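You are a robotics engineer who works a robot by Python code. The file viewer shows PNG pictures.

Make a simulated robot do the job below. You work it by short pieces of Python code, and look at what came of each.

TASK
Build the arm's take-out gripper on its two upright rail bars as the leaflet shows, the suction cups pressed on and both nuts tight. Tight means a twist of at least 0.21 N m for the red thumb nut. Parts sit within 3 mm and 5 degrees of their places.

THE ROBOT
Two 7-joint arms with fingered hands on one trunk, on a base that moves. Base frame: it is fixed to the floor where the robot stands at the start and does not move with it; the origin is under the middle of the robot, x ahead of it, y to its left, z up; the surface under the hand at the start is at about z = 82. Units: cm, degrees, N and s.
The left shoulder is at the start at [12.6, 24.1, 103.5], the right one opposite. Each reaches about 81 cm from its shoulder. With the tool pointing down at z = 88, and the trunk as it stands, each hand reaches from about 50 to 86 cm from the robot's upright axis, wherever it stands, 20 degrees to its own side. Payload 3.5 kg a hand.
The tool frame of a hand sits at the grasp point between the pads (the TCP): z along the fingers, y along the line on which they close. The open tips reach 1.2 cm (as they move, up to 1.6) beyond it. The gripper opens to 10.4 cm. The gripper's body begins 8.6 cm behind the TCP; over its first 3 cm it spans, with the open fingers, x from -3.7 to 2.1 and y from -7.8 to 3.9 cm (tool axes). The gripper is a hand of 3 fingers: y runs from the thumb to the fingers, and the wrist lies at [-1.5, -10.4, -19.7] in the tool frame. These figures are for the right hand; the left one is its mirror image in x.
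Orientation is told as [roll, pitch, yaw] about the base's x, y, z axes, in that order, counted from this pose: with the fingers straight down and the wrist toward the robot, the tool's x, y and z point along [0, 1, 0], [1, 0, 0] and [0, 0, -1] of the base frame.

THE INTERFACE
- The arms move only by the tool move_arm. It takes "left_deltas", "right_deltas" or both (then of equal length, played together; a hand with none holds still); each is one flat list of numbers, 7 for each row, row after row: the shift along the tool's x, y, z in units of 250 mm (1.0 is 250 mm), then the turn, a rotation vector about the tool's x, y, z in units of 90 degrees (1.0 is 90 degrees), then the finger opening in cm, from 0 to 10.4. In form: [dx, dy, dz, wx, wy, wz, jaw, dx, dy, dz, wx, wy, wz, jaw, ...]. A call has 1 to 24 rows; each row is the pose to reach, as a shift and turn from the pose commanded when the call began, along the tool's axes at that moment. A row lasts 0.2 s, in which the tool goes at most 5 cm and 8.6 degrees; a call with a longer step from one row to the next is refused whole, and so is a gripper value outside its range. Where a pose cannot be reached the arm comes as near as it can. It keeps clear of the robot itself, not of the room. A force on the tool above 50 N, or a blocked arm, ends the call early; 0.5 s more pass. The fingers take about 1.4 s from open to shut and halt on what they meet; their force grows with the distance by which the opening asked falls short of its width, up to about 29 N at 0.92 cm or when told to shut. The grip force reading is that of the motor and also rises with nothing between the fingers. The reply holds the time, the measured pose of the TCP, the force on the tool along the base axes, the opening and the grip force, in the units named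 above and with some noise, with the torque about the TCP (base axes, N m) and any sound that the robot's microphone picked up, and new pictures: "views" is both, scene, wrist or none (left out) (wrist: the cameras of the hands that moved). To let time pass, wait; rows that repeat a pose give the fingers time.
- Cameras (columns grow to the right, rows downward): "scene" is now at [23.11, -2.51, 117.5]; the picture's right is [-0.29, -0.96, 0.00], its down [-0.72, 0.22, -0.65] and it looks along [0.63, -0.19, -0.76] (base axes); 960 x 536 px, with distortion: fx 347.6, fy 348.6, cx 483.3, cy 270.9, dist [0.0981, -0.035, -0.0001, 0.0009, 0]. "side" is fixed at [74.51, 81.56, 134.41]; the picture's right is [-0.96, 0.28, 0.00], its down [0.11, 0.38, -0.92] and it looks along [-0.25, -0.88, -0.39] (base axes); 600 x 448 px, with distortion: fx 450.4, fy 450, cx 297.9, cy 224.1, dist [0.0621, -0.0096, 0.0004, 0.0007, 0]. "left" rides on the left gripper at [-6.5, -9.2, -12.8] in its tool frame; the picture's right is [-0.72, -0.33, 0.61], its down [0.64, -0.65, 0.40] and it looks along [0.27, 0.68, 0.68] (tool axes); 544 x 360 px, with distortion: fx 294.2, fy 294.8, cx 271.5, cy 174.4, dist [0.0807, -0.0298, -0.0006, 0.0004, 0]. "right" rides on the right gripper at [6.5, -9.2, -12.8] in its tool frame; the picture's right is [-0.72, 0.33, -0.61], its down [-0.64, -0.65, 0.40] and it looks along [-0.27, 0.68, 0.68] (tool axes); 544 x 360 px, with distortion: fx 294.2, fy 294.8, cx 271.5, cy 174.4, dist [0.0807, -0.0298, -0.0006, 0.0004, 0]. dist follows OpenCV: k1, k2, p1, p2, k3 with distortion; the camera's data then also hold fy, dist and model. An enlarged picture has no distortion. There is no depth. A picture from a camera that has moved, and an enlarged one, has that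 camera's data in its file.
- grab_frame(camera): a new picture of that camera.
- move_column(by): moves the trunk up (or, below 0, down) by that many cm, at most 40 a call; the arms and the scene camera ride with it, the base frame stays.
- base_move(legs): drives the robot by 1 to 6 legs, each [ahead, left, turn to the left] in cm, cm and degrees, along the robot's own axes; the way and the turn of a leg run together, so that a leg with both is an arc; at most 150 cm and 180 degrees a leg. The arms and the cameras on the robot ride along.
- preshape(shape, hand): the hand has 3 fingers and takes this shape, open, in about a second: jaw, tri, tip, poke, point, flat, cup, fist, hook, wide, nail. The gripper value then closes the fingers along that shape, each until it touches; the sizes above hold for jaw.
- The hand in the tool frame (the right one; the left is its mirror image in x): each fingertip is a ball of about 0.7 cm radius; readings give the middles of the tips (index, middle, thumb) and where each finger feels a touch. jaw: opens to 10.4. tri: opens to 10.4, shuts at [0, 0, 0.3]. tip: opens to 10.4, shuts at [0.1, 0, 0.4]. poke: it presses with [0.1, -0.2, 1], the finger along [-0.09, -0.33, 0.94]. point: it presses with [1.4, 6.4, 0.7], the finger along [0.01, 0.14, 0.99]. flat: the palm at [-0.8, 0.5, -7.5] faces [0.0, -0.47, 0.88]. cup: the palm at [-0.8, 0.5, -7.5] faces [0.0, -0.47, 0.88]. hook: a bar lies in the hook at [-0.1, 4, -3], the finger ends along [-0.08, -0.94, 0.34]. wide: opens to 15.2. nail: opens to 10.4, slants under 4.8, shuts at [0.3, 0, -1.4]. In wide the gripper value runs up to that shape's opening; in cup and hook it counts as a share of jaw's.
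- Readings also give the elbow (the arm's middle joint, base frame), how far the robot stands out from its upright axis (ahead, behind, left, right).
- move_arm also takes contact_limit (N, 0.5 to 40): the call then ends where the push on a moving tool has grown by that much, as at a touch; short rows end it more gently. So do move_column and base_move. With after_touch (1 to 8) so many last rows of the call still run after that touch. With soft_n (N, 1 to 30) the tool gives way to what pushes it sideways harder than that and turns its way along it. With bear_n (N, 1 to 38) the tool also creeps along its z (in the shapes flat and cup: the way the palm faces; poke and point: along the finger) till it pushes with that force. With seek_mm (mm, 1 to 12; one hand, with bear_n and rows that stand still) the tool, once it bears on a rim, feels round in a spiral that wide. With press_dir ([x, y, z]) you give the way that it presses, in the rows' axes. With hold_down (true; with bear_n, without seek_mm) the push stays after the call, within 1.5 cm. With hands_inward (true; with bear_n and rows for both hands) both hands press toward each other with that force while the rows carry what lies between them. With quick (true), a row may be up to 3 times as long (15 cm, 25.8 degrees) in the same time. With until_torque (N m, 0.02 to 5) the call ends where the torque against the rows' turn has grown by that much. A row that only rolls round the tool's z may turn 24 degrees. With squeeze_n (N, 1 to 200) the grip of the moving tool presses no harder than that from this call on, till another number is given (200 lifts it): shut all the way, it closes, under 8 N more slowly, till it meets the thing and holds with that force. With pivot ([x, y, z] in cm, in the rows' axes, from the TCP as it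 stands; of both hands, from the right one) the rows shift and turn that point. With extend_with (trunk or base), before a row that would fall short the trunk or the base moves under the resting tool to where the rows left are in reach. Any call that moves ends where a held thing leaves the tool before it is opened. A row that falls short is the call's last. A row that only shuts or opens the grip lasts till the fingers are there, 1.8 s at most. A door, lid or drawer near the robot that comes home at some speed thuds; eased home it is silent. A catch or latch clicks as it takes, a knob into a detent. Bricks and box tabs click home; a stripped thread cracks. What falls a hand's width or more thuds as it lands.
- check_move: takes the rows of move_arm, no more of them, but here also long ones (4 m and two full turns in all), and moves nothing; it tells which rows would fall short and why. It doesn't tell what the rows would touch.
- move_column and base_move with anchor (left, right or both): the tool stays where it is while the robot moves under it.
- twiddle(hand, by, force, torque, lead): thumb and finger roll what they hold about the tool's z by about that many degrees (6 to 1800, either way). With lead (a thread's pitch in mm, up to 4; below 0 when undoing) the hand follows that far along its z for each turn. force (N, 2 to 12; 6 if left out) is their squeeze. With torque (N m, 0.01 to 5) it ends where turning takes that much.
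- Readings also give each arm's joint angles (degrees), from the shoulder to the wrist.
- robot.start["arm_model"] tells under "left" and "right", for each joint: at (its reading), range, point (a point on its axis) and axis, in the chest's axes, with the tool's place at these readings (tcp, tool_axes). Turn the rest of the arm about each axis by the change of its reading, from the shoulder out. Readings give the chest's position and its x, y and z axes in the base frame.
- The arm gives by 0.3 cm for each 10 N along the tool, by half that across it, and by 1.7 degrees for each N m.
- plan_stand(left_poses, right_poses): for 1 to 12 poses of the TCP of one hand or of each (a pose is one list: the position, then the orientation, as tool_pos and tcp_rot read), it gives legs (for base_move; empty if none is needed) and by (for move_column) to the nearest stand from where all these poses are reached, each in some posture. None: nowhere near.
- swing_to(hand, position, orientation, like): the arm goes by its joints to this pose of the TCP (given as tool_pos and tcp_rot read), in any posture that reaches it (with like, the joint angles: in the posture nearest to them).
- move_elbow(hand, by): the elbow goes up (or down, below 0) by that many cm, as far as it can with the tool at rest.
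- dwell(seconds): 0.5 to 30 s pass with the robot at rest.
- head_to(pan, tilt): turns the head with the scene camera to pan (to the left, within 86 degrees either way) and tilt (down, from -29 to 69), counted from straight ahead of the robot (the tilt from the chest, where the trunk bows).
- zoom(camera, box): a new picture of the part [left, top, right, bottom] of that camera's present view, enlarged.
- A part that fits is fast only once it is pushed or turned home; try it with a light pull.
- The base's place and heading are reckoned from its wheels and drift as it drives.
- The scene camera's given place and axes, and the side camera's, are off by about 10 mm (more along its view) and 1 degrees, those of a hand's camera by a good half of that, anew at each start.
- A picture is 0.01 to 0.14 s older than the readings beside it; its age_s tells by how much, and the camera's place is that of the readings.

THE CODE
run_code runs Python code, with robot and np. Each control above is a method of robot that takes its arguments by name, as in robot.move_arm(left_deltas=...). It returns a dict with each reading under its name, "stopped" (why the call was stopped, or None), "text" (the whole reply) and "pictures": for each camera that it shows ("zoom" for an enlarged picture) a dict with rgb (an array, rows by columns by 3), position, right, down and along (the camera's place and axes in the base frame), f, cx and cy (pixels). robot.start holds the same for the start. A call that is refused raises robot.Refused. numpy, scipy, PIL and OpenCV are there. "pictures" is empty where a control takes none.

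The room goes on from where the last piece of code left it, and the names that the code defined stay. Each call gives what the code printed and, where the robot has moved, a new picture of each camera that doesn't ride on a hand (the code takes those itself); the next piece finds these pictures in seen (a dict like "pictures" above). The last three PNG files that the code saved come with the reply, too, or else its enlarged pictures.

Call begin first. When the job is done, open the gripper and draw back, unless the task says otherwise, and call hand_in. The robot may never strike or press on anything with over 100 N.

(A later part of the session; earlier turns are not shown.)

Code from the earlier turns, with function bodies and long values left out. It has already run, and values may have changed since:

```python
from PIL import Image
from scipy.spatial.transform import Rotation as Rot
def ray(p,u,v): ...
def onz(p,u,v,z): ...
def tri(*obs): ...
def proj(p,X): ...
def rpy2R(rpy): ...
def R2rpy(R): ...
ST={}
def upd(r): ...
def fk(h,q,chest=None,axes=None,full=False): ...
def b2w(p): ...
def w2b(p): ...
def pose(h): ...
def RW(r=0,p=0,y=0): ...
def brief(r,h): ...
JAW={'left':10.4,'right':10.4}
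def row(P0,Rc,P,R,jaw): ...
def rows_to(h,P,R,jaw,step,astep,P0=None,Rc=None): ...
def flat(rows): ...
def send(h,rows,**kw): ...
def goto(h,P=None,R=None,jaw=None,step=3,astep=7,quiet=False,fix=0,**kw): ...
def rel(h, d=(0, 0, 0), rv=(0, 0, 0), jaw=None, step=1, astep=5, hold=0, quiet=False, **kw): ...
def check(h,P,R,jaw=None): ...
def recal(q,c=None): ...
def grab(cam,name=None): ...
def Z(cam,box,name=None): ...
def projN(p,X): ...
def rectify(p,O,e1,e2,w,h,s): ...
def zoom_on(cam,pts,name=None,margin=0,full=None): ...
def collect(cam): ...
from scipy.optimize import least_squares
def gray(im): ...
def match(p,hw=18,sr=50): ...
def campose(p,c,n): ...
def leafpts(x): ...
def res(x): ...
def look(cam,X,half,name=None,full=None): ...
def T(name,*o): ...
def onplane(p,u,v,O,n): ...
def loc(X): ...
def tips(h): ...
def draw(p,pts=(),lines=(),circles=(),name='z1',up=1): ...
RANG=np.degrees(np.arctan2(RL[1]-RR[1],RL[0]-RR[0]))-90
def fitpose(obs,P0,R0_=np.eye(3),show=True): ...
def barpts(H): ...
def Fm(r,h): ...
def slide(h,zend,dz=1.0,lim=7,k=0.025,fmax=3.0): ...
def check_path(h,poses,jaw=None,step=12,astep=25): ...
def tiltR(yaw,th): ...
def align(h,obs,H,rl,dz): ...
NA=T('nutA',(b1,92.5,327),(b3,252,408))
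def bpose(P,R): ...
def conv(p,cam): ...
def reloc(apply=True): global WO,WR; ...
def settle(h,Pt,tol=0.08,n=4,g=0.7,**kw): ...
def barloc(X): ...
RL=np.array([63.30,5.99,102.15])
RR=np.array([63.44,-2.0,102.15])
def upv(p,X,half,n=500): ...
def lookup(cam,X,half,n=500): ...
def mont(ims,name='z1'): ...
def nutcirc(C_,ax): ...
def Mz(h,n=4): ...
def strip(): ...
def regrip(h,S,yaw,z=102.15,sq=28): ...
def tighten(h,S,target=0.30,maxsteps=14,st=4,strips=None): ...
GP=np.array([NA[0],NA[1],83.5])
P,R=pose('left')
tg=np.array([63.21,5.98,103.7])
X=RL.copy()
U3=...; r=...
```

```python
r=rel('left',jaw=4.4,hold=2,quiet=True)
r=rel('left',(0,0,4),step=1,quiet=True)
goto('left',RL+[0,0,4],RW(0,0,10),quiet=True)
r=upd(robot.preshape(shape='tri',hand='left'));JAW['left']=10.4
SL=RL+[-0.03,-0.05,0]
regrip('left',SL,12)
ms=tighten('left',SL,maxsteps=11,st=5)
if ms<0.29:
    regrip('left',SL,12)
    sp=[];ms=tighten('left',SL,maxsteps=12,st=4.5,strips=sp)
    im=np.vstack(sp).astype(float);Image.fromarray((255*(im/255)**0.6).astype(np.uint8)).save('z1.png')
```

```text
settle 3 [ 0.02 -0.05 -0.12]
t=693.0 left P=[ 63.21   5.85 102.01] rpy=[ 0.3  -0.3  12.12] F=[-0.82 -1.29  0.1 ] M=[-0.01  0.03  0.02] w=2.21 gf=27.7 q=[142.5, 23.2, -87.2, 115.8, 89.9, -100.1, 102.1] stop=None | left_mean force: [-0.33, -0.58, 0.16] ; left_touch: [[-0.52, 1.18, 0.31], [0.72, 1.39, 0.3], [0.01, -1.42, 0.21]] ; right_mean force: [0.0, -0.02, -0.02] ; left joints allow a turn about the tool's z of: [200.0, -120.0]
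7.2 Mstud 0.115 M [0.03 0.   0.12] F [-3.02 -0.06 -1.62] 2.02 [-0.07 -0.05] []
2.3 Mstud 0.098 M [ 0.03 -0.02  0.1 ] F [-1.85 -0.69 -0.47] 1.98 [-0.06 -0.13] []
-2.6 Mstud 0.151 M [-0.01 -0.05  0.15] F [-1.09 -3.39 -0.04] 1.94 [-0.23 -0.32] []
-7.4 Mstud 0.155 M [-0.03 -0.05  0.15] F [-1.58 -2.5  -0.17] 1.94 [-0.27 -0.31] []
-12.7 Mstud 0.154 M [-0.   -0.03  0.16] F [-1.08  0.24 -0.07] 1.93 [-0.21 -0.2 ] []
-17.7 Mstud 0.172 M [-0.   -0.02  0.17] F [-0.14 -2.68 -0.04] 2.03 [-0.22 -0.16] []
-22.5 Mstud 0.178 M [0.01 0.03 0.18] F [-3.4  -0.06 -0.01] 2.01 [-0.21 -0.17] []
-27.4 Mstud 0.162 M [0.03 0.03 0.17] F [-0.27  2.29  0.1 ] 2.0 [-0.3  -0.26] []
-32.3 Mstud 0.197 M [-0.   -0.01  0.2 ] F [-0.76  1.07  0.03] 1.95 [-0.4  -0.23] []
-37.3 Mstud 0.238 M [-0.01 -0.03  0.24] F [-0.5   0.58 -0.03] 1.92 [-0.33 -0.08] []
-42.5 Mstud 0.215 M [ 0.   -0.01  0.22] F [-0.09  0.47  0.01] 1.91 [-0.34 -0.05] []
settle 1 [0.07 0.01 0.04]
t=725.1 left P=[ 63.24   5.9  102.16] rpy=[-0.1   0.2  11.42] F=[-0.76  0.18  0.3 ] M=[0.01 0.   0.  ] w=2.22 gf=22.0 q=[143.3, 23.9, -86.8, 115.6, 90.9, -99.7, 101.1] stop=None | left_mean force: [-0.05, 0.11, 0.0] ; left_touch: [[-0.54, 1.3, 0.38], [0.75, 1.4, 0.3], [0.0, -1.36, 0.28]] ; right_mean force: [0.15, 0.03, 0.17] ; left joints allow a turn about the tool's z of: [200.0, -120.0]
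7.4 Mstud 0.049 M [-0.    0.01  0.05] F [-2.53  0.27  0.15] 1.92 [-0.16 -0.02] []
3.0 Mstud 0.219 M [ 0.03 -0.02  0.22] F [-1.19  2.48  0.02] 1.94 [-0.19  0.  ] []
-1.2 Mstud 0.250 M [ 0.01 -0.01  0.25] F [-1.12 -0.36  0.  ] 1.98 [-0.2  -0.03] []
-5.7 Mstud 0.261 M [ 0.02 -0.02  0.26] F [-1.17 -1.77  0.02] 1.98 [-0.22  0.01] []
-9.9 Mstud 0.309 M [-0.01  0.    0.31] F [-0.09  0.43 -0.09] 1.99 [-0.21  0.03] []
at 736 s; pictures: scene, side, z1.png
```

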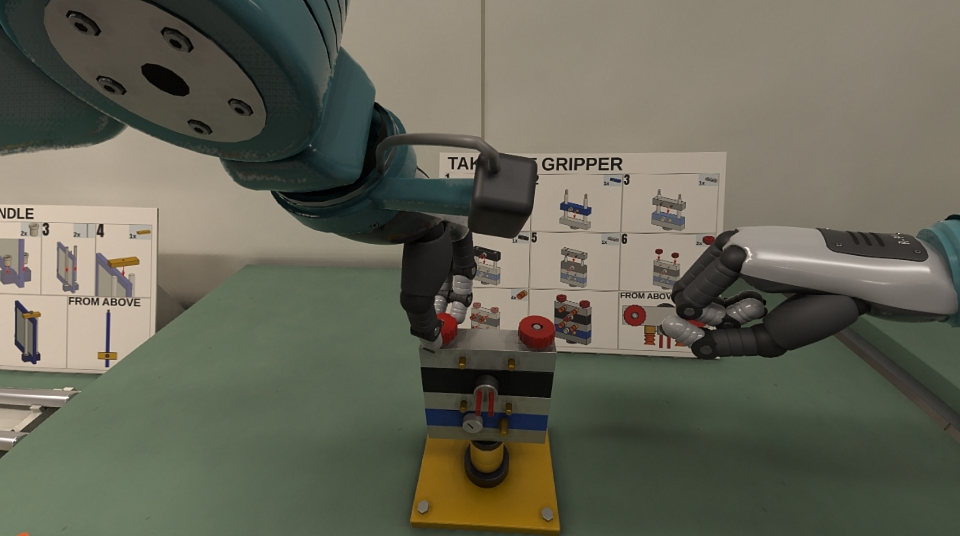

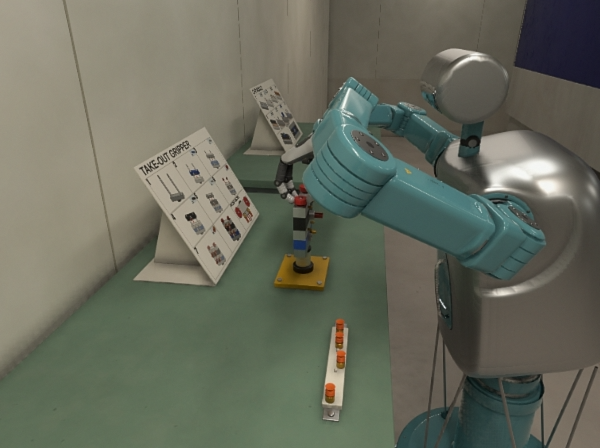

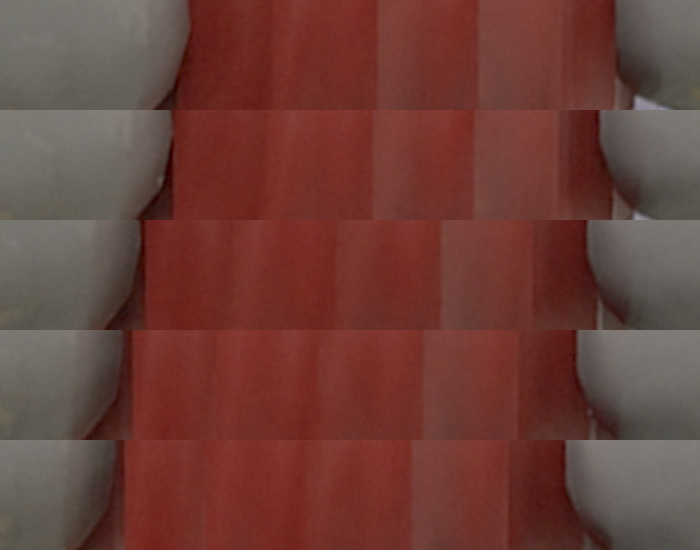

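```python
ms=tighten('left',SL,maxsteps=3,st=4,target=0.33)
r=rel('left',jaw=4.5,hold=2,quiet=True)
r=rel('left',(0,0,4),step=1,quiet=True)
goto('right',[68,-17,100],RW(0,-30,80),step=2,quiet=True)
goto('left',RR+[0,0,4],RW(0,0,5),quiet=True)
regrip('left',RR,5)
sp=[];ms=tighten('left',RR,maxsteps=7,st=2.5,strips=sp,target=0.27)
im=np.vstack(sp).astype(float);Image.fromarray((255*(im/255)**0.6).astype(np.uint8)).save('z1.png')
r=rel('left',jaw=4.5,hold=2,quiet=True)
r=rel('left',(0,0,5),step=1)
```

```text
-13.9 Mstud 0.278 M [ 0.   -0.    0.28] F [-0.69  2.68 -0.19] 1.99 [-0.21  0.02] []
-18.4 Mstud 0.286 M [ 0.01 -0.    0.29] F [-0.72  3.33  0.08] 1.99 [-0.22  0.01] []
-22.1 Mstud 0.317 M [0.02 0.02 0.32] F [-1.2   2.91  0.12] 1.99 [-0.21  0.03] []
settle 1 [0.06 0.04 0.06]
t=753.3 left P=[ 63.39  -2.07 102.08] rpy=[-0.1   0.    4.82] F=[-3.   -0.02 -0.1 ] M=[-0.03 -0.01 -0.04] w=2.17 gf=28.0 q=[143.3, 11.0, -87.8, 105.6, 89.6, -95.1, 98.5] stop=None | left_mean force: [-0.31, 0.02, -0.03] ; left_touch: [[-0.58, 1.35, 0.32], [0.8, 1.27, 0.3], [-0.02, -1.45, 0.29]] ; right_mean force: [0.02, -0.04, -0.03] ; left joints allow a turn about the tool's z of: [170.0, -90.0]
2.4 Mstud 0.031 M [-0.01  0.01  0.03] F [-1.19  2.95  0.1 ] 1.97 [-0.09  0.  ] []
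-0.1 Mstud 0.031 M [-0.    0.01  0.03] F [-0.63 -0.13  0.07] 2.04 [-0.1   0.09] []
-2.3 Mstud 0.097 M [-0.01  0.    0.1 ] F [0.28 0.34 0.25] 2.04 [0.07 0.04] []
-4.6 Mstud 0.190 M [ 0.02 -0.01  0.19] F [-0.37  0.27 -0.01] 2.07 [0.08 0.05] []
-7.0 Mstud 0.271 M [-0.01 -0.03  0.27] F [-0.52  1.41  0.17] 1.98 [0.06 0.09] []
t=767.6 left P=[ 63.31  -1.89 107.14] rpy=[-0.1  -0.2  -7.38] F=[ 0.13 -0.72  0.4 ] M=[-0.01  0.04 -0.01] w=4.58 gf=0.0 q=[144.9, 14.5, -82.2, 101.9, 92.1, -93.1, 81.7] stop=None | left joints allow a turn about the tool's z of: [140.0, -90.0]
at 768 s; pictures: scene, side, z1.png
```

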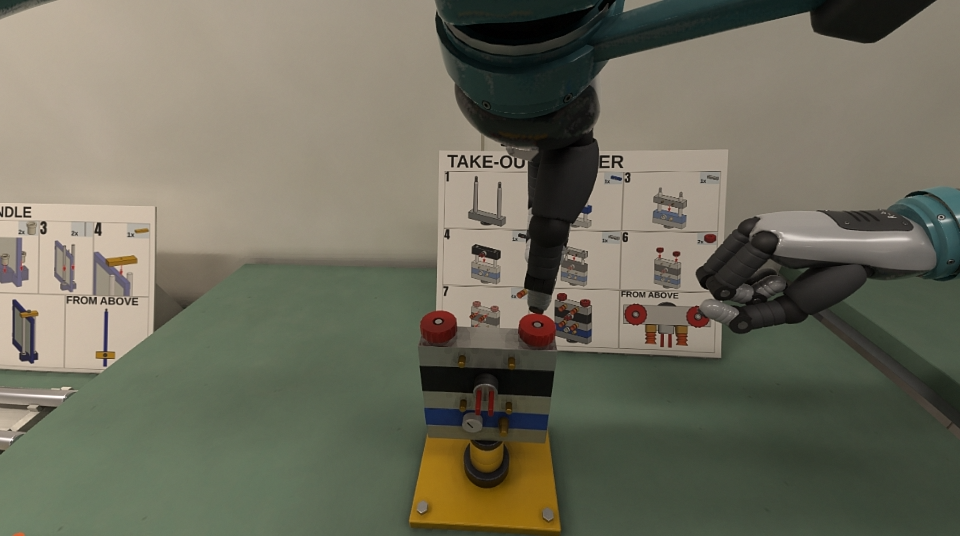

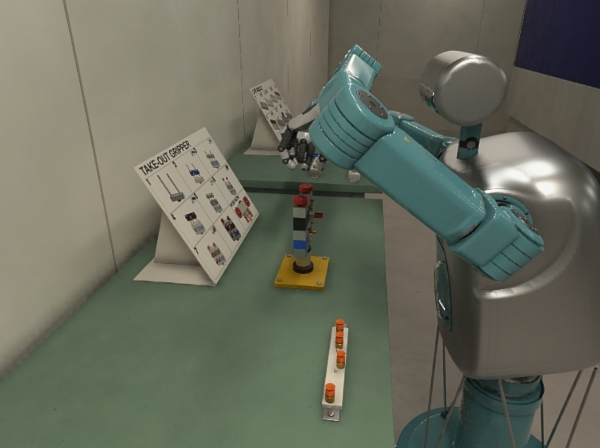

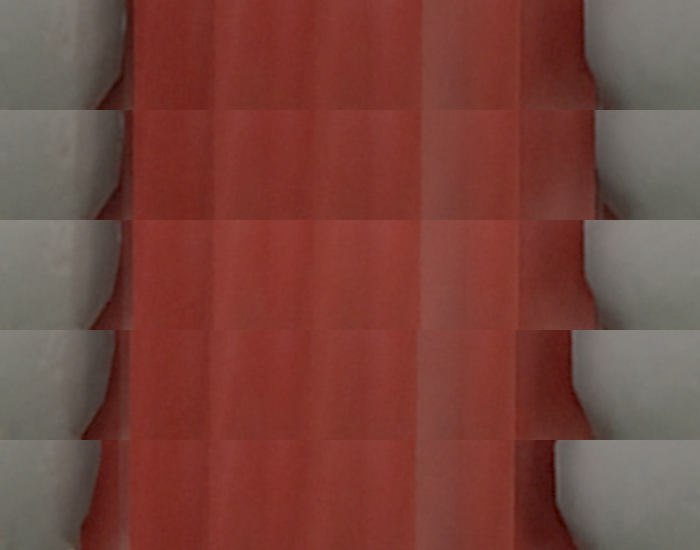

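```python
goto('left',[66,20,106],RW(0,0,-10),step=2.5,quiet=True)
goto('left',[68,30,100],RW(0,0,0),step=2.5,quiet=True)
goto('right',[68,-22,102],RW(0,-25,50),step=2,quiet=True)
r=upd(robot.base_move(legs=[[-18,0,0]],contact_limit=15));print(r['stopped'],r['robot x, y, heading'],r['clock'])
upd(robot.head_to(pan=-5,tilt=25));reloc();reloc(False)
print(pose('left')[0],pose('right')[0])
r=upd(robot.preshape(shape='tip',hand='left'));JAW['left']=10.4
goto('left',[48,34,93],RW(0,0,0),jaw=3)
upd(robot.head_to(pan=35,tilt=45))
c1=look('scene',[52.5,31,84],7,'z1');c2=look('side',[52.5,31,84],7,'z2');c3=look('left',[52.5,27,84],5,'z3')
```

```text
None [-11.82, 18.73, -26.5] 777.6
reloc 137 [-0.1  -0.02  0.03] rms 0.07069909895159454
reloc 137 [-0.01  0.    0.  ] rms 0.08316011621115645
[50.28 29.98 99.99] [ 50.08 -22.39 101.89]
t=781.5 left P=[47.93 33.97 93.02] rpy=[-0.    0.1  -0.01] F=[-0.45 -0.22 -0.1 ] M=[-0.01  0.    0.  ] w=3.18 gf=0.0 q=[125.9, 82.4, -87.1, 127.3, 78.3, -79.2, 46.1] stop=None | left joints allow a turn about the tool's z of: [200.0, -140.0]
at 783 s; pictures: scene, side, z1.png, z2.png, z3.png
```

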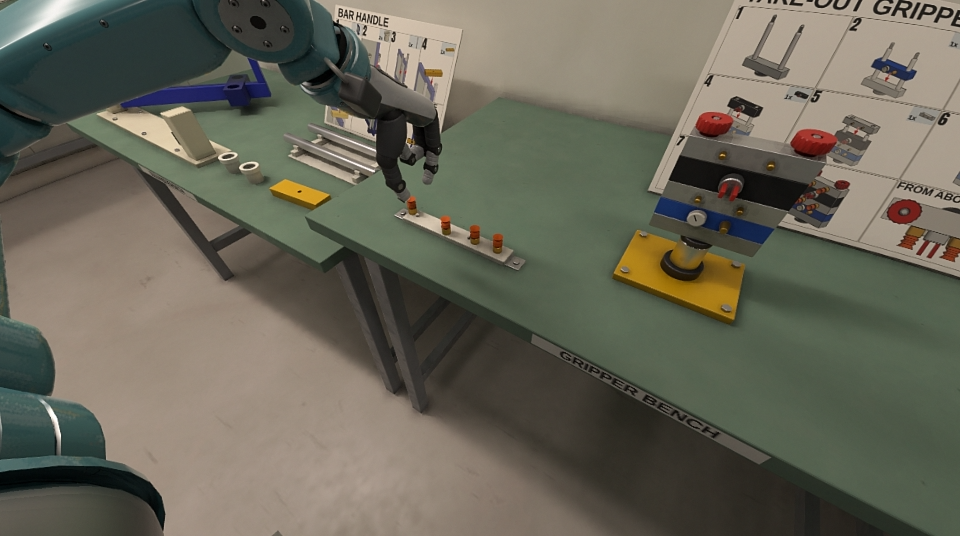

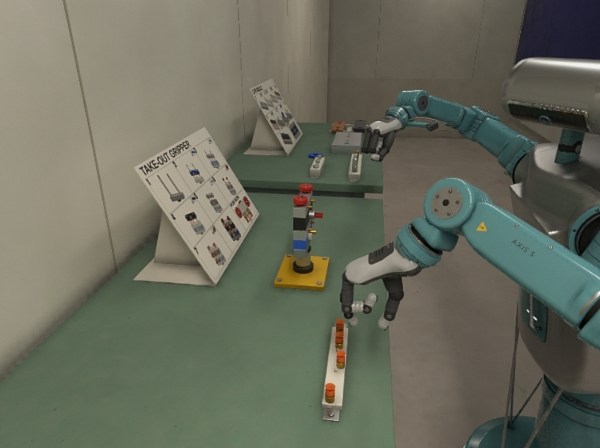

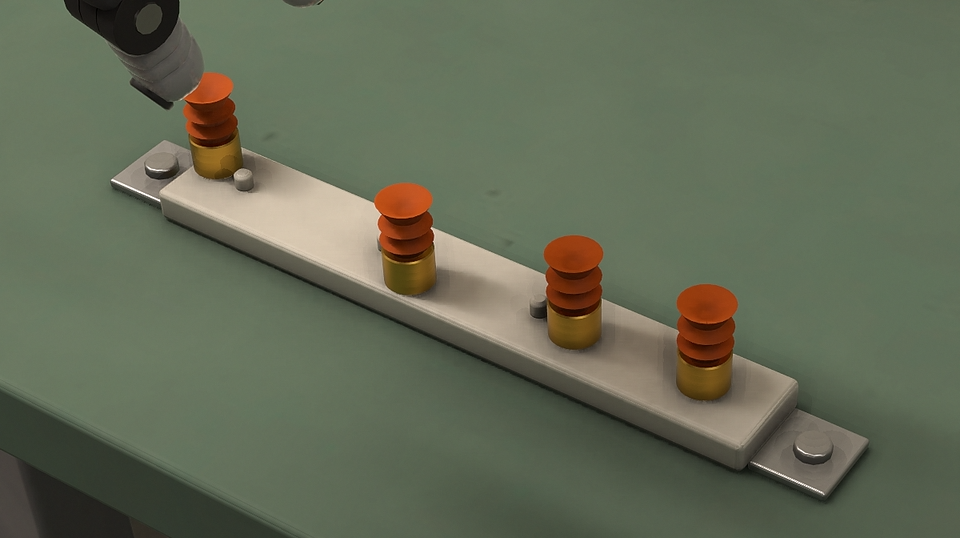

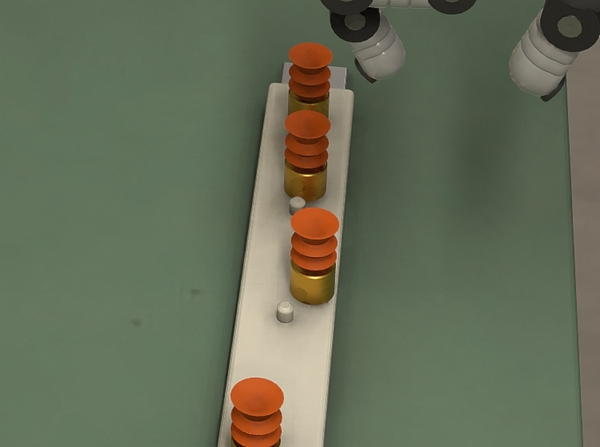

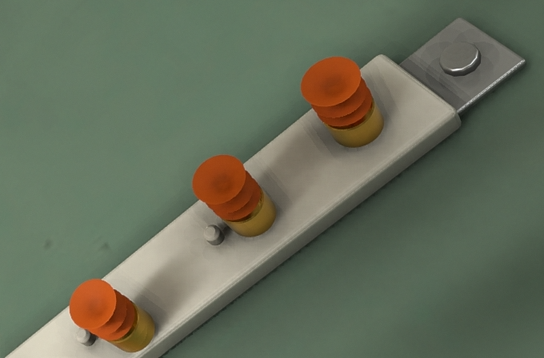

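```python
CUP=[T('cup1',(c1,707,303),(c2,310.5,55),(c3,331,81)),T('cup2',(c1,573.5,254),(c2,307.5,124),(c3,218.5,179)),T('cup3',(c1,403.5,201),(c2,315,223.5),(c3,93,302)),T('cup4',(c1,208,88),(c2,257.5,397))]
o,d=ray(c1,704,381);print('bottom',onplane(c1,704,381,CUP[0],np.array([c1['along'][0],c1['along'][1],0])))
print('dia lip',60*((CUP[0]-c1['position'])@c1['along'])/c1['f'],'brass',54*((CUP[0]-[0,0,2]-c1['position'])@c1['along'])/c1['f'])
def pressR(alpha=15,roll=0):
    R=np.array([[0,0,1],[0,-1,0],[1,0,0]],float).T
    return Rot.from_euler('z',RANG,degrees=True).as_matrix()@Rot.from_euler('x',roll,degrees=True).as_matrix()@Rot.from_euler('y',alpha,degrees=True).as_matrix()@R
print(pressR())
upd(robot.head_to(pan=0,tilt=30))
X=[62,2,97]
v1=look('scene',X,5,'z1');v2=look('side',X,5,'z2');v3=look('right',X,5,'z3')
check_path('left',[([52,24,86],RW(-15,0,0)),([52,24,95],RW(-15,0,0)),([55,12,98],pressR()),([60,4,94.3],pressR()),([60,0,94.3],pressR(15,20)),([60,0,99.5],pressR(15,20))])
```

```text
cup1 [52.86 24.32 85.72] [0.07 0.03 0.08]
cup2 [52.61 28.11 85.7 ] [0.08 0.03 0.08]
cup3 [51.94 32.94 85.69] [0.06 0.03 0.05]
cup4 [52.88 40.48 85.65] [0.07 0.07]
bottom [52.9  24.25 83.17]
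dia lip 1.455621258577515 brass 1.348450585134808
[[ 0.26  0.02  0.97]
 [ 0.01 -1.    0.02]
 [ 0.97  0.   -0.26]]
11 every row is in reach
at 784 s; pictures: scene, side, z1.png, z2.png, z3.png
```

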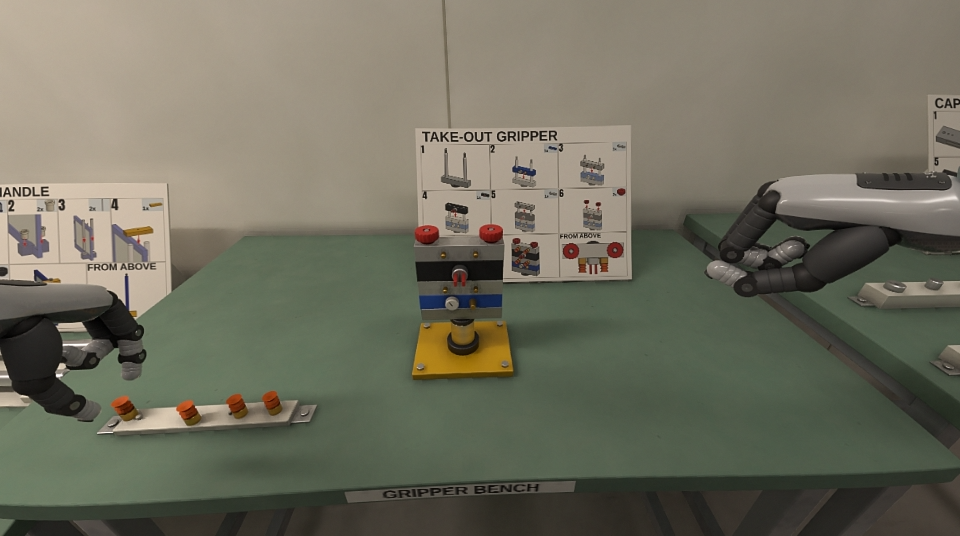

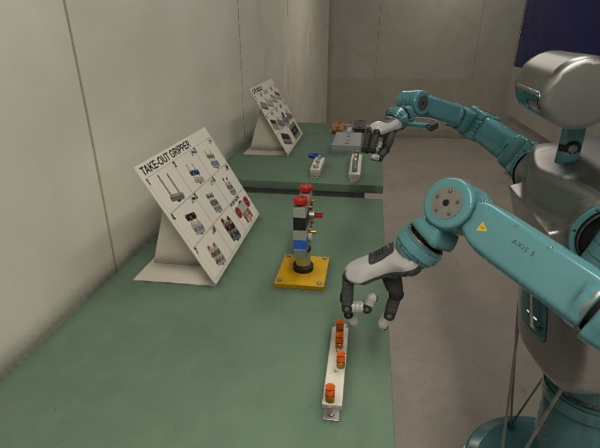

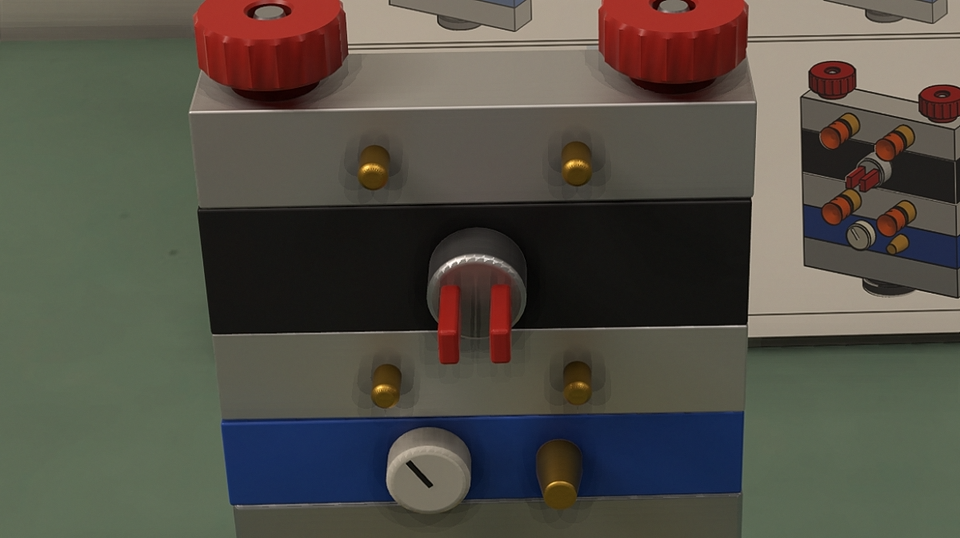

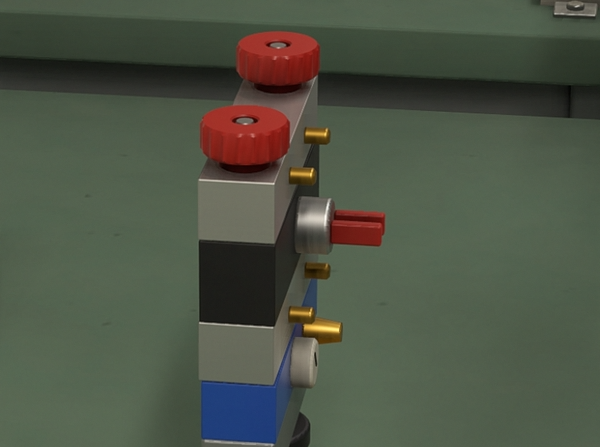

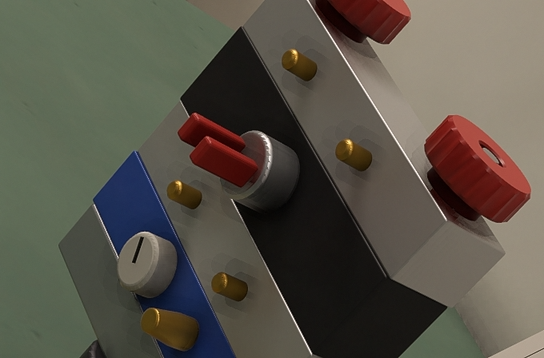

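```python
NIP={'UL':T('UL',(v1,373.5,176),(v2,315,177),(v3,290,59)),'UR':T('UR',(v1,577,172),(v2,329,137),(v3,344,150)),'LL':T('LL',(v1,385.5,394),(v2,313.5,316),(v3,174,190)),'LR':T('LR',(v1,577,391),(v2,329,272),(v3,219,282))}
Rc=RW(-15,0,0)
def cupTCP(i,hh=1.02): return np.array([CUP[i][0],CUP[i][1],83.1+hh])-Rc@np.array([0,-0.03,0.35])
def hovercup(i):
    GP=cupTCP(i)
    goto('left',GP+[0,0,6],Rc,jaw=2.8,step=2.5,quiet=True)
    goto('left',GP+[0,0,3],Rc,step=1.5,quiet=True);settle('left',GP+[0,0,3],tol=0.15,n=2)
    r=rel('left',GP+[0,0,0.15]-pose('left')[0],step=0.5,contact_limit=2.5)
    settle('left',GP,tol=0.08,n=4)
    print(tips('left')-CUP[i])
upd(robot.head_to(pan=35,tilt=45))
hovercup(0)
X=CUP[0]-[0,0,1]
U3=[lookup(c,X,3) for c in('scene','side','left')]
mont([draw(u,circles=[(t,None,.7) for t in tips('left')[[0,2]]]+[(CUP[0],[0,0,1],.72)],name=None) for u in U3],'z1')
```

```text
UL [61.27  3.9  99.57] [0.03 0.07 0.08]
UR [61.36 -0.08 99.57] [0.03 0.07 0.08]
LL [61.26  3.96 94.4 ] [0.04 0.09 0.07]
LR [61.29 -0.02 94.41] [0.03 0.09 0.07]
settle 1 [ 0.18  0.23 -0.03]
t=790.9 left P=[52.78 24.22 84.47] rpy=[-15.     0.2    0.09] F=[-0.18  0.14 -0.8 ] M=[-0.02  0.01  0.02] w=2.92 gf=0.0 q=[114.2, 71.6, -95.5, 124.3, 67.1, -57.6, 65.5] stop=None | left joints allow a turn about the tool's z of: [210.0, -130.0]
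settle 2 [ 0.06 -0.03 -0.04]
[[ 2.22 -0.03 -1.69]
 [-0.21  2.12  3.01]
 [-2.1  -0.05 -1.52]]
at 792 s; pictures: scene, side, z1.png
```

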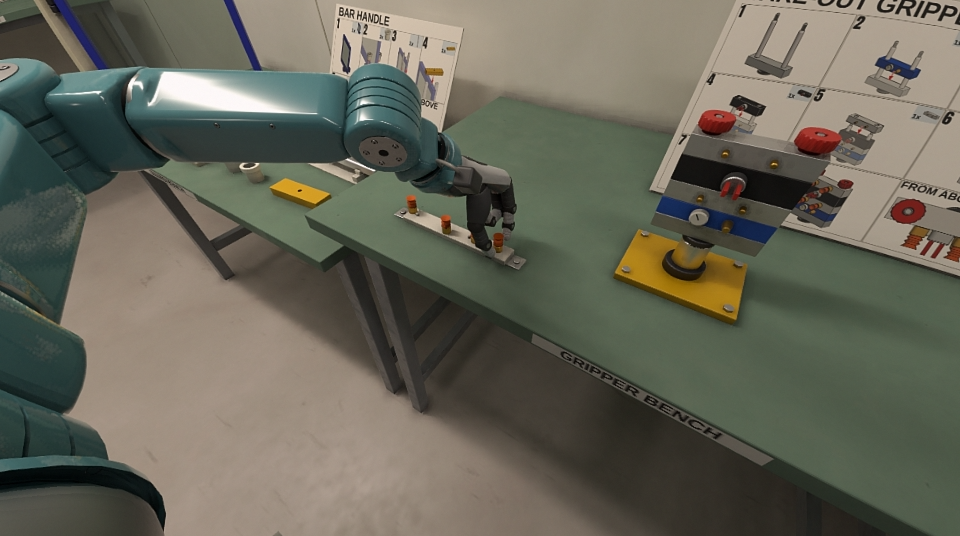

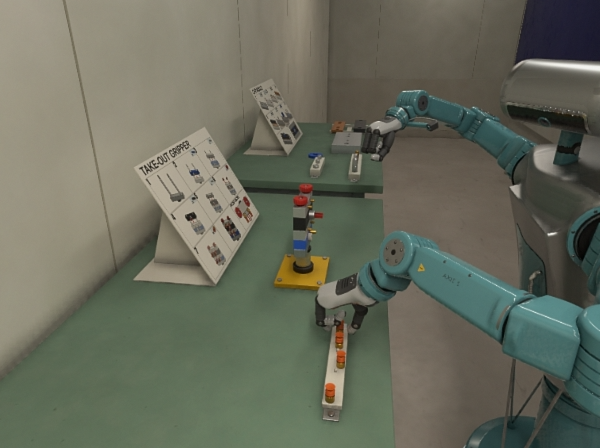

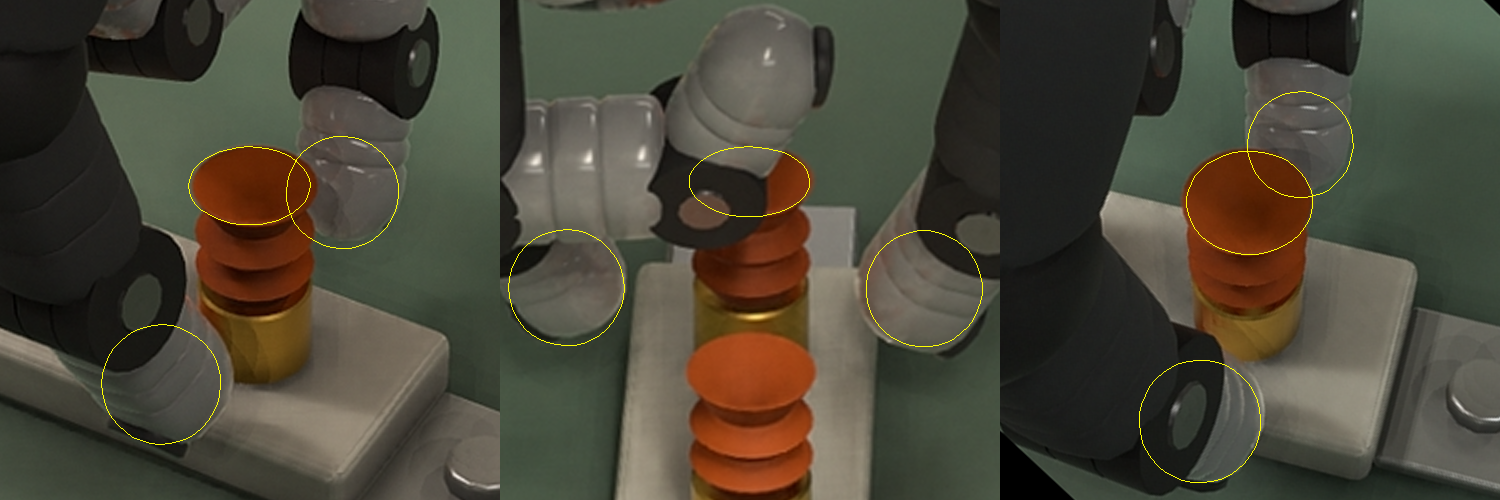

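```python
r=rel('left',jaw=1.9,hold=1,quiet=True)
r=rel('left',jaw=0,hold=3,squeeze_n=7)
U3=[lookup(c,X,3) for c in('scene','side','left')];mont([u['rgb'] for u in U3],'z1')
r=rel('left',(0,0,1.2),step=0.3,hold=2)
r=rel('left',(0,0,2.5),step=0.8,hold=2)
X=pose('left')[0]
U3=[lookup(c,X,3) for c in('scene','side','left')];mont([u['rgb'] for u in U3],'z2')
```

```text
t=794.3 left P=[52.94 24.39 84.44] rpy=[-15.     0.2   -0.11] F=[-0.89  0.45 -0.4 ] M=[ 0.    0.02 -0.01] w=1.81 gf=7.0 q=[114.0, 71.6, -95.4, 123.8, 67.3, -57.2, 64.8] stop=None | left_mean force: [-0.07, -0.09, 0.08] ; left_touch: [[-0.01, 0.65, 0.23], -, [-0.01, -0.67, 0.19]] ; right_mean force: [0.08, 0.09, -0.07] ; left joints allow a turn about the tool's z of: [200.0, -130.0]
t=795.8 left P=[52.91 24.47 85.48] rpy=[-15.     0.1    0.09] F=[0.41 0.53 0.  ] M=[-0.02  0.   -0.01] w=1.81 gf=7.4 q=[115.1, 71.6, -94.3, 123.4, 69.4, -58.6, 63.7] stop=None | left_mean force: [0.19, -0.03, -0.05] ; left_touch: [[0.03, 0.67, 0.2], -, [-0.06, -0.65, 0.23]] ; right_mean force: [0.33, -0.06, 0.09] ; left joints allow a turn about the tool's z of: [200.0, -130.0]
t=797.1 left P=[52.91 24.52 87.86] rpy=[-14.9    0.1    0.09] F=[-0.67 -0.44 -0.7 ] M=[-0.03  0.01  0.  ] w=1.81 gf=7.3 q=[117.5, 71.4, -91.9, 123.0, 73.3, -61.8, 62.3] stop=None | left_mean force: [-0.43, -0.03, -0.25] ; left_touch: [[0.04, 0.7, 0.21], -, [-0.07, -0.73, 0.3]] ; right_mean force: [0.2, 0.03, -0.06] ; left joints allow a turn about the tool's z of: [200.0, -150.0]
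at 797 s; pictures: scene, side, z1.png, z2.png
```

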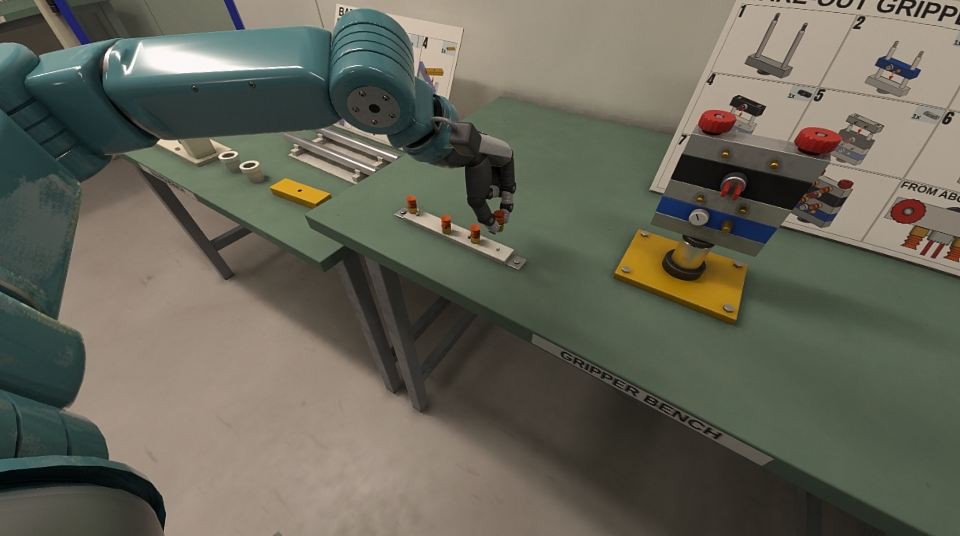

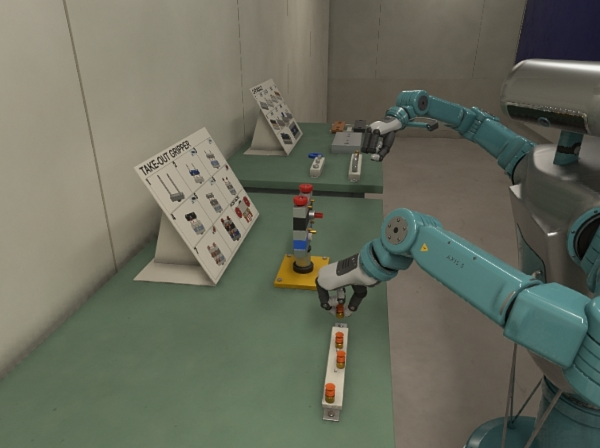

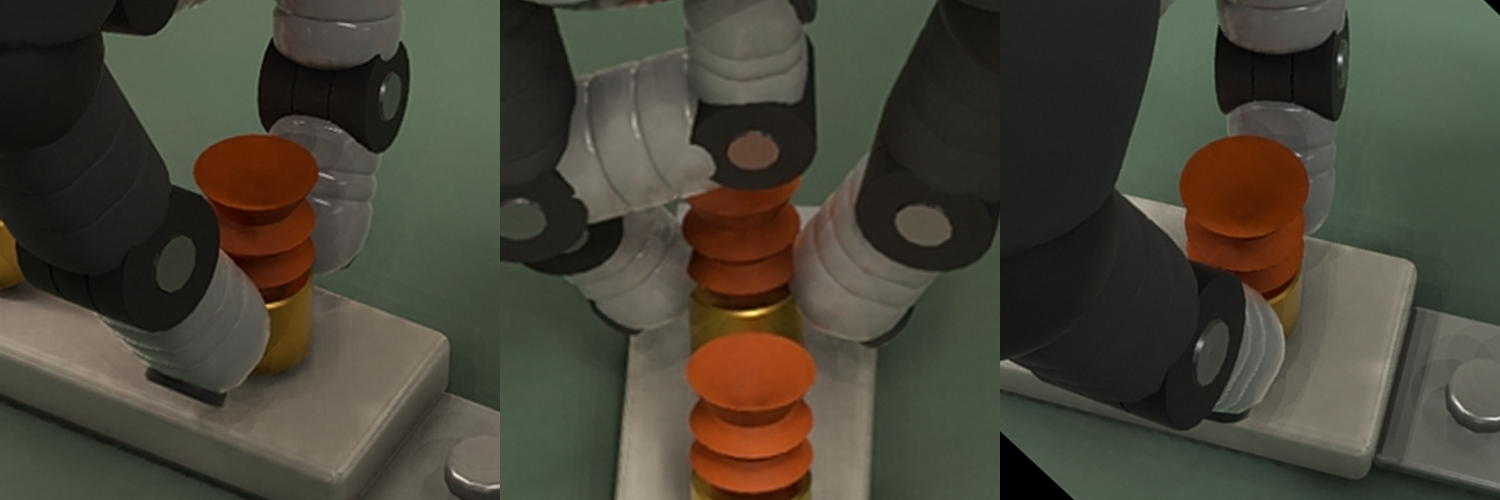

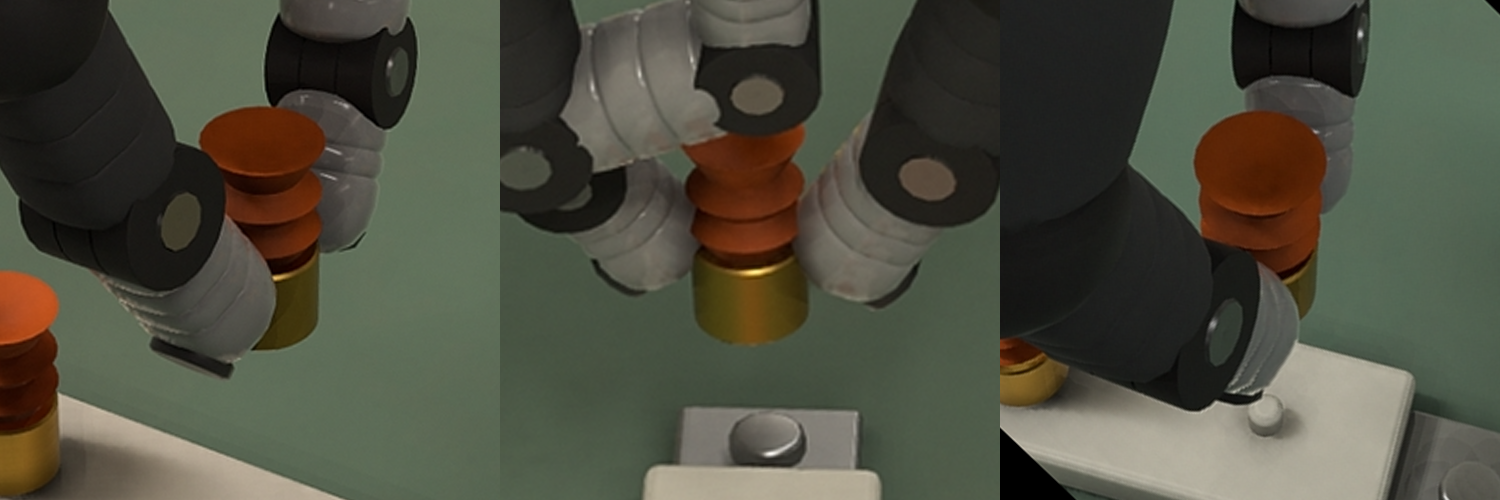

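```python
AX=Rot.from_euler('z',RANG,degrees=True).apply([1,0,0])
CA=np.array([np.sin(np.radians(15)),0,np.cos(np.radians(15))]);CM=np.array([0,-0.03,0.3])+1.1*CA
def pressTCP(n,gap,R): return NIP[n]-AX*gap-R@CM
Rp=pressR()
goto('left',[52,22,96],Rc,step=2,quiet=True)
goto('left',[54,12,97],Rp,step=2,astep=5)
goto('left',pressTCP('LL',4,Rp),Rp,step=1.5,quiet=True)
goto('left',pressTCP('LL',1.0,Rp),Rp,step=1,contact_limit=3)
print(b2w(ST['left_elbow']))
goto('right',[61,-15,95],RW(0,-25,70),step=2)
upd(robot.head_to(pan=0,tilt=30))
X=NIP['LL']-AX*1.0
U3=[lookup(c,X,2.8) for c in('scene','side','right','left')];mont([u['rgb'] for u in U3[:2]],'z1');mont([u['rgb'] for u in U3[2:]],'z2')
```

```text
t=803.9 left P=[54.09 11.91 96.79] rpy=[ 75.    -0.4  -89.21] F=[0.54 0.71 0.  ] M=[-0.02  0.01 -0.03] w=1.81 gf=6.6 q=[120.3, 62.1, -102.3, 141.8, 14.4, -41.9, 4.4] stop=None | left_touch: [[0.02, 0.71, 0.12], -, [0.03, -0.68, 0.25]] ; left joints allow a turn about the tool's z of: [230.0, -200.0]
t=807.7 left P=[58.56  4.01 94.39] rpy=[ 74.7    0.1  -88.71] F=[ 0.09  0.04 -0.6 ] M=[-0.01 -0.02  0.  ] w=1.81 gf=7.2 q=[115.5, 41.4, -102.0, 128.3, 8.8, -49.0, 10.5] stop=None | left_touch: [[0.0, 0.73, 0.15], -, [-0.12, -0.72, 0.22]] ; left joints allow a turn about the tool's z of: [240.0, -200.0]
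[ 35.2   41.36 105.49]
t=809.8 right P=[ 61.1  -14.8   95.28] rpy=[  0.1  -24.9   69.99] F=[-0.63 -0.08 -0.8 ] M=[-0.01 -0.02 -0.03] w=0.02 gf=0.0 q=[114.5, 49.6, -88.9, 84.7, 136.2, -48.4, -49.3] stop=None | left_touch: [[0.03, 0.7, 0.27], -, [-0.01, -0.7, 0.12]] ; right joints allow a turn about the tool's z of: [30.0, -80.0]
at 811 s; pictures: scene, side, z1.png, z2.png
```

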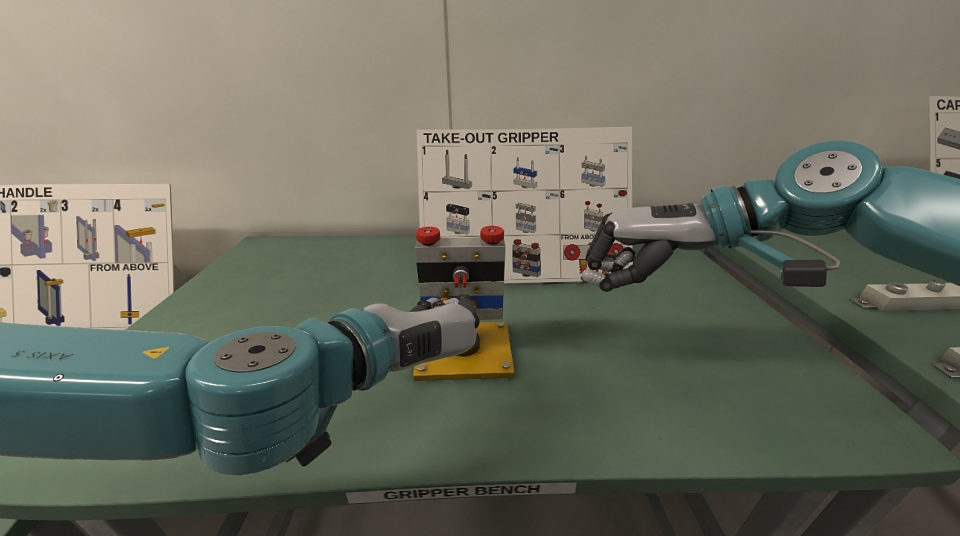

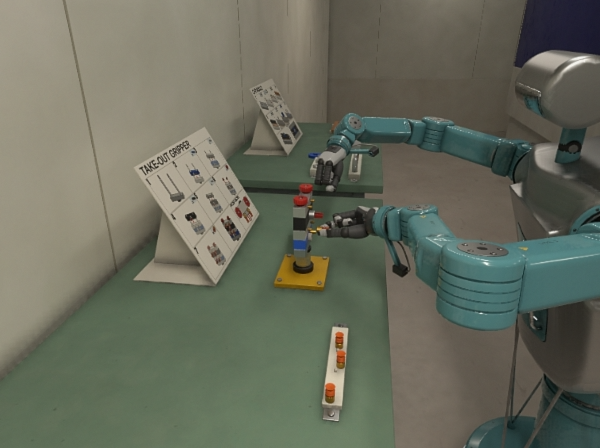

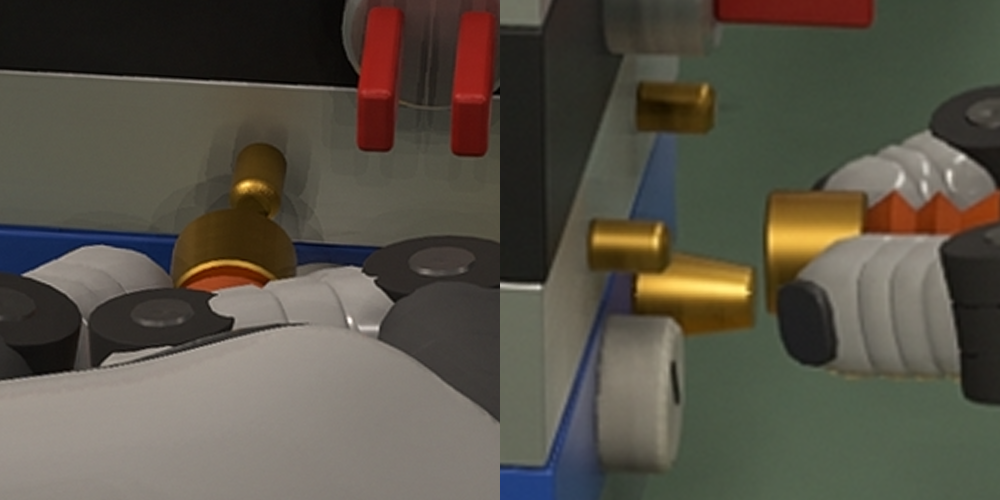

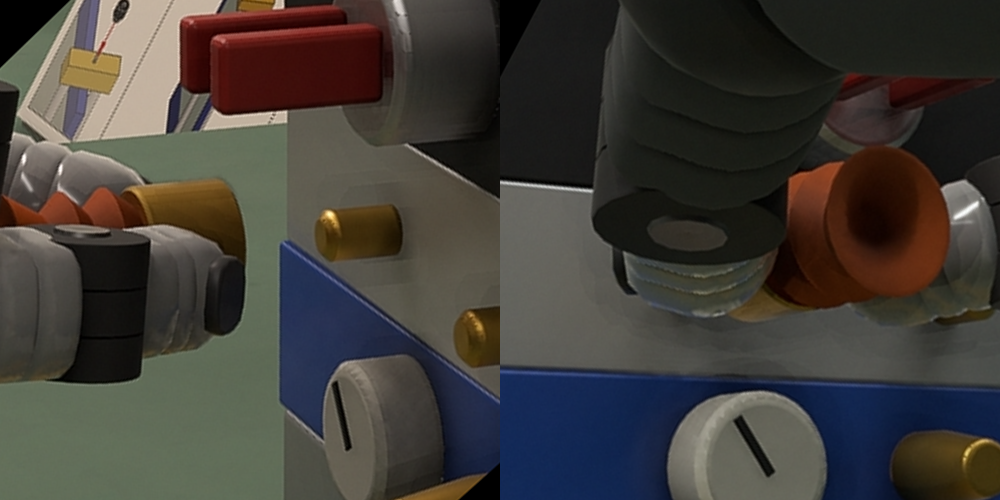

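```python
CR=0.675
def basis(a):
    e1=np.cross(a,[0,0,1.]);e1/=np.linalg.norm(e1);return e1,np.cross(a,e1)
def fitcup(U,obs,nip,n,M0,show='z1'):
    # obs: (view, kind, u, v); nip: {view:(u,v)} seen nipple tip, removes each view's own offset
    sh={i:(np.array(nip[i])-projN(U[i],NIP[n]) if i in nip else np.zeros(2)) for i in range(len(U))}
    print('view offsets',[sh[i].round(1) for i in sh])
    def un(x): return x[:3],Rot.from_euler('yz',x[3:],degrees=True).apply([1,0,0])
    def rs(x):
        M,a=un(x);out=[];e1,e2=basis(a);t=np.linspace(0,2*np.pi,361)[:,None];cc=np.cos(t)*e1+np.sin(t)*e2
        for i,k,u,v in obs:
            o,d=ray(U[i],u-sh[i][0],v-sh[i][1]);w=1 if i in nip else 0.35
            if k=='tan':
                nn=np.cross(d,a);nn/=np.linalg.norm(nn);out.append(w*(abs((M-o)@nn)-CR))
            elif k=='lipc':
                e=(M-a*2.6-o);e=e-d*(e@d);out+=[w*e@U[i]['right'],w*e@U[i]['down']]
            else:
                s,r_={'mouth':(0.02,CR-0.01),'back':(1.08,CR-0.01),'lip':(2.6,0.74)}[k]
                e=M-a*s+r_*cc-o;out.append(w*np.linalg.norm(e-np.outer(e@d,d),axis=1).min())
        return np.r_[out,x[3]*0.002,(x[4]-RANG)*0.002]
    s=least_squares(rs,np.r_[M0,0,RANG],diff_step=None,x_scale=[.1,.1,.1,2,2]);M,a=un(s.x)
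    print('mouth-nip',M-NIP[n],'pitch,yaw',s.x[3],s.x[4]-RANG,'res',s.fun)
    ims=[]
    for i,u in enumerate(U):
        u=dict(u);u['cx']+=sh[i][0];u['cy']+=sh[i][1]
        ims.append(draw(u,pts=[NIP[n]],circles=[(M,a,CR),(M-a*1.08,a,CR),(M-a*2.6,a,.74)],name=None))
    if show: mont(ims,show)
    return M,a
obs=[(0,'tan',176,245),(0,'tan',294,255),(0,'mouth',236,209),(0,'back',233,260),(0,'back',178,280),(1,'tan',280,192),(1,'tan',358,193),(1,'tan',274,314),(1,'mouth',266,250),(1,'back',366,215),(2,'tan',140,186),(2,'tan',222,179),(2,'mouth',244,230),(3,'lipc',388,220)]
M,a=fitcup(U3,obs,{0:(255,196),1:(168,245),2:(327,235)},'LL',NIP['LL']-AX)
```

```text
view offsets [array([-2.6, -3.9]), array([ 7.1, -0.4]), array([-5.5, -5.9]), array([0., 0.])]
mouth-nip [-1.18  0.1   0.02] pitch,yaw -0.25320338367185763 1.6006179523219304 res [-0.02 -0.01  0.05  0.01  0.01  0.    0.03  0.01  0.03  0.    0.03  0.01
  0.01 -0.   -0.03 -0.    0.  ]
at 811 s; pictures: z1.png
```

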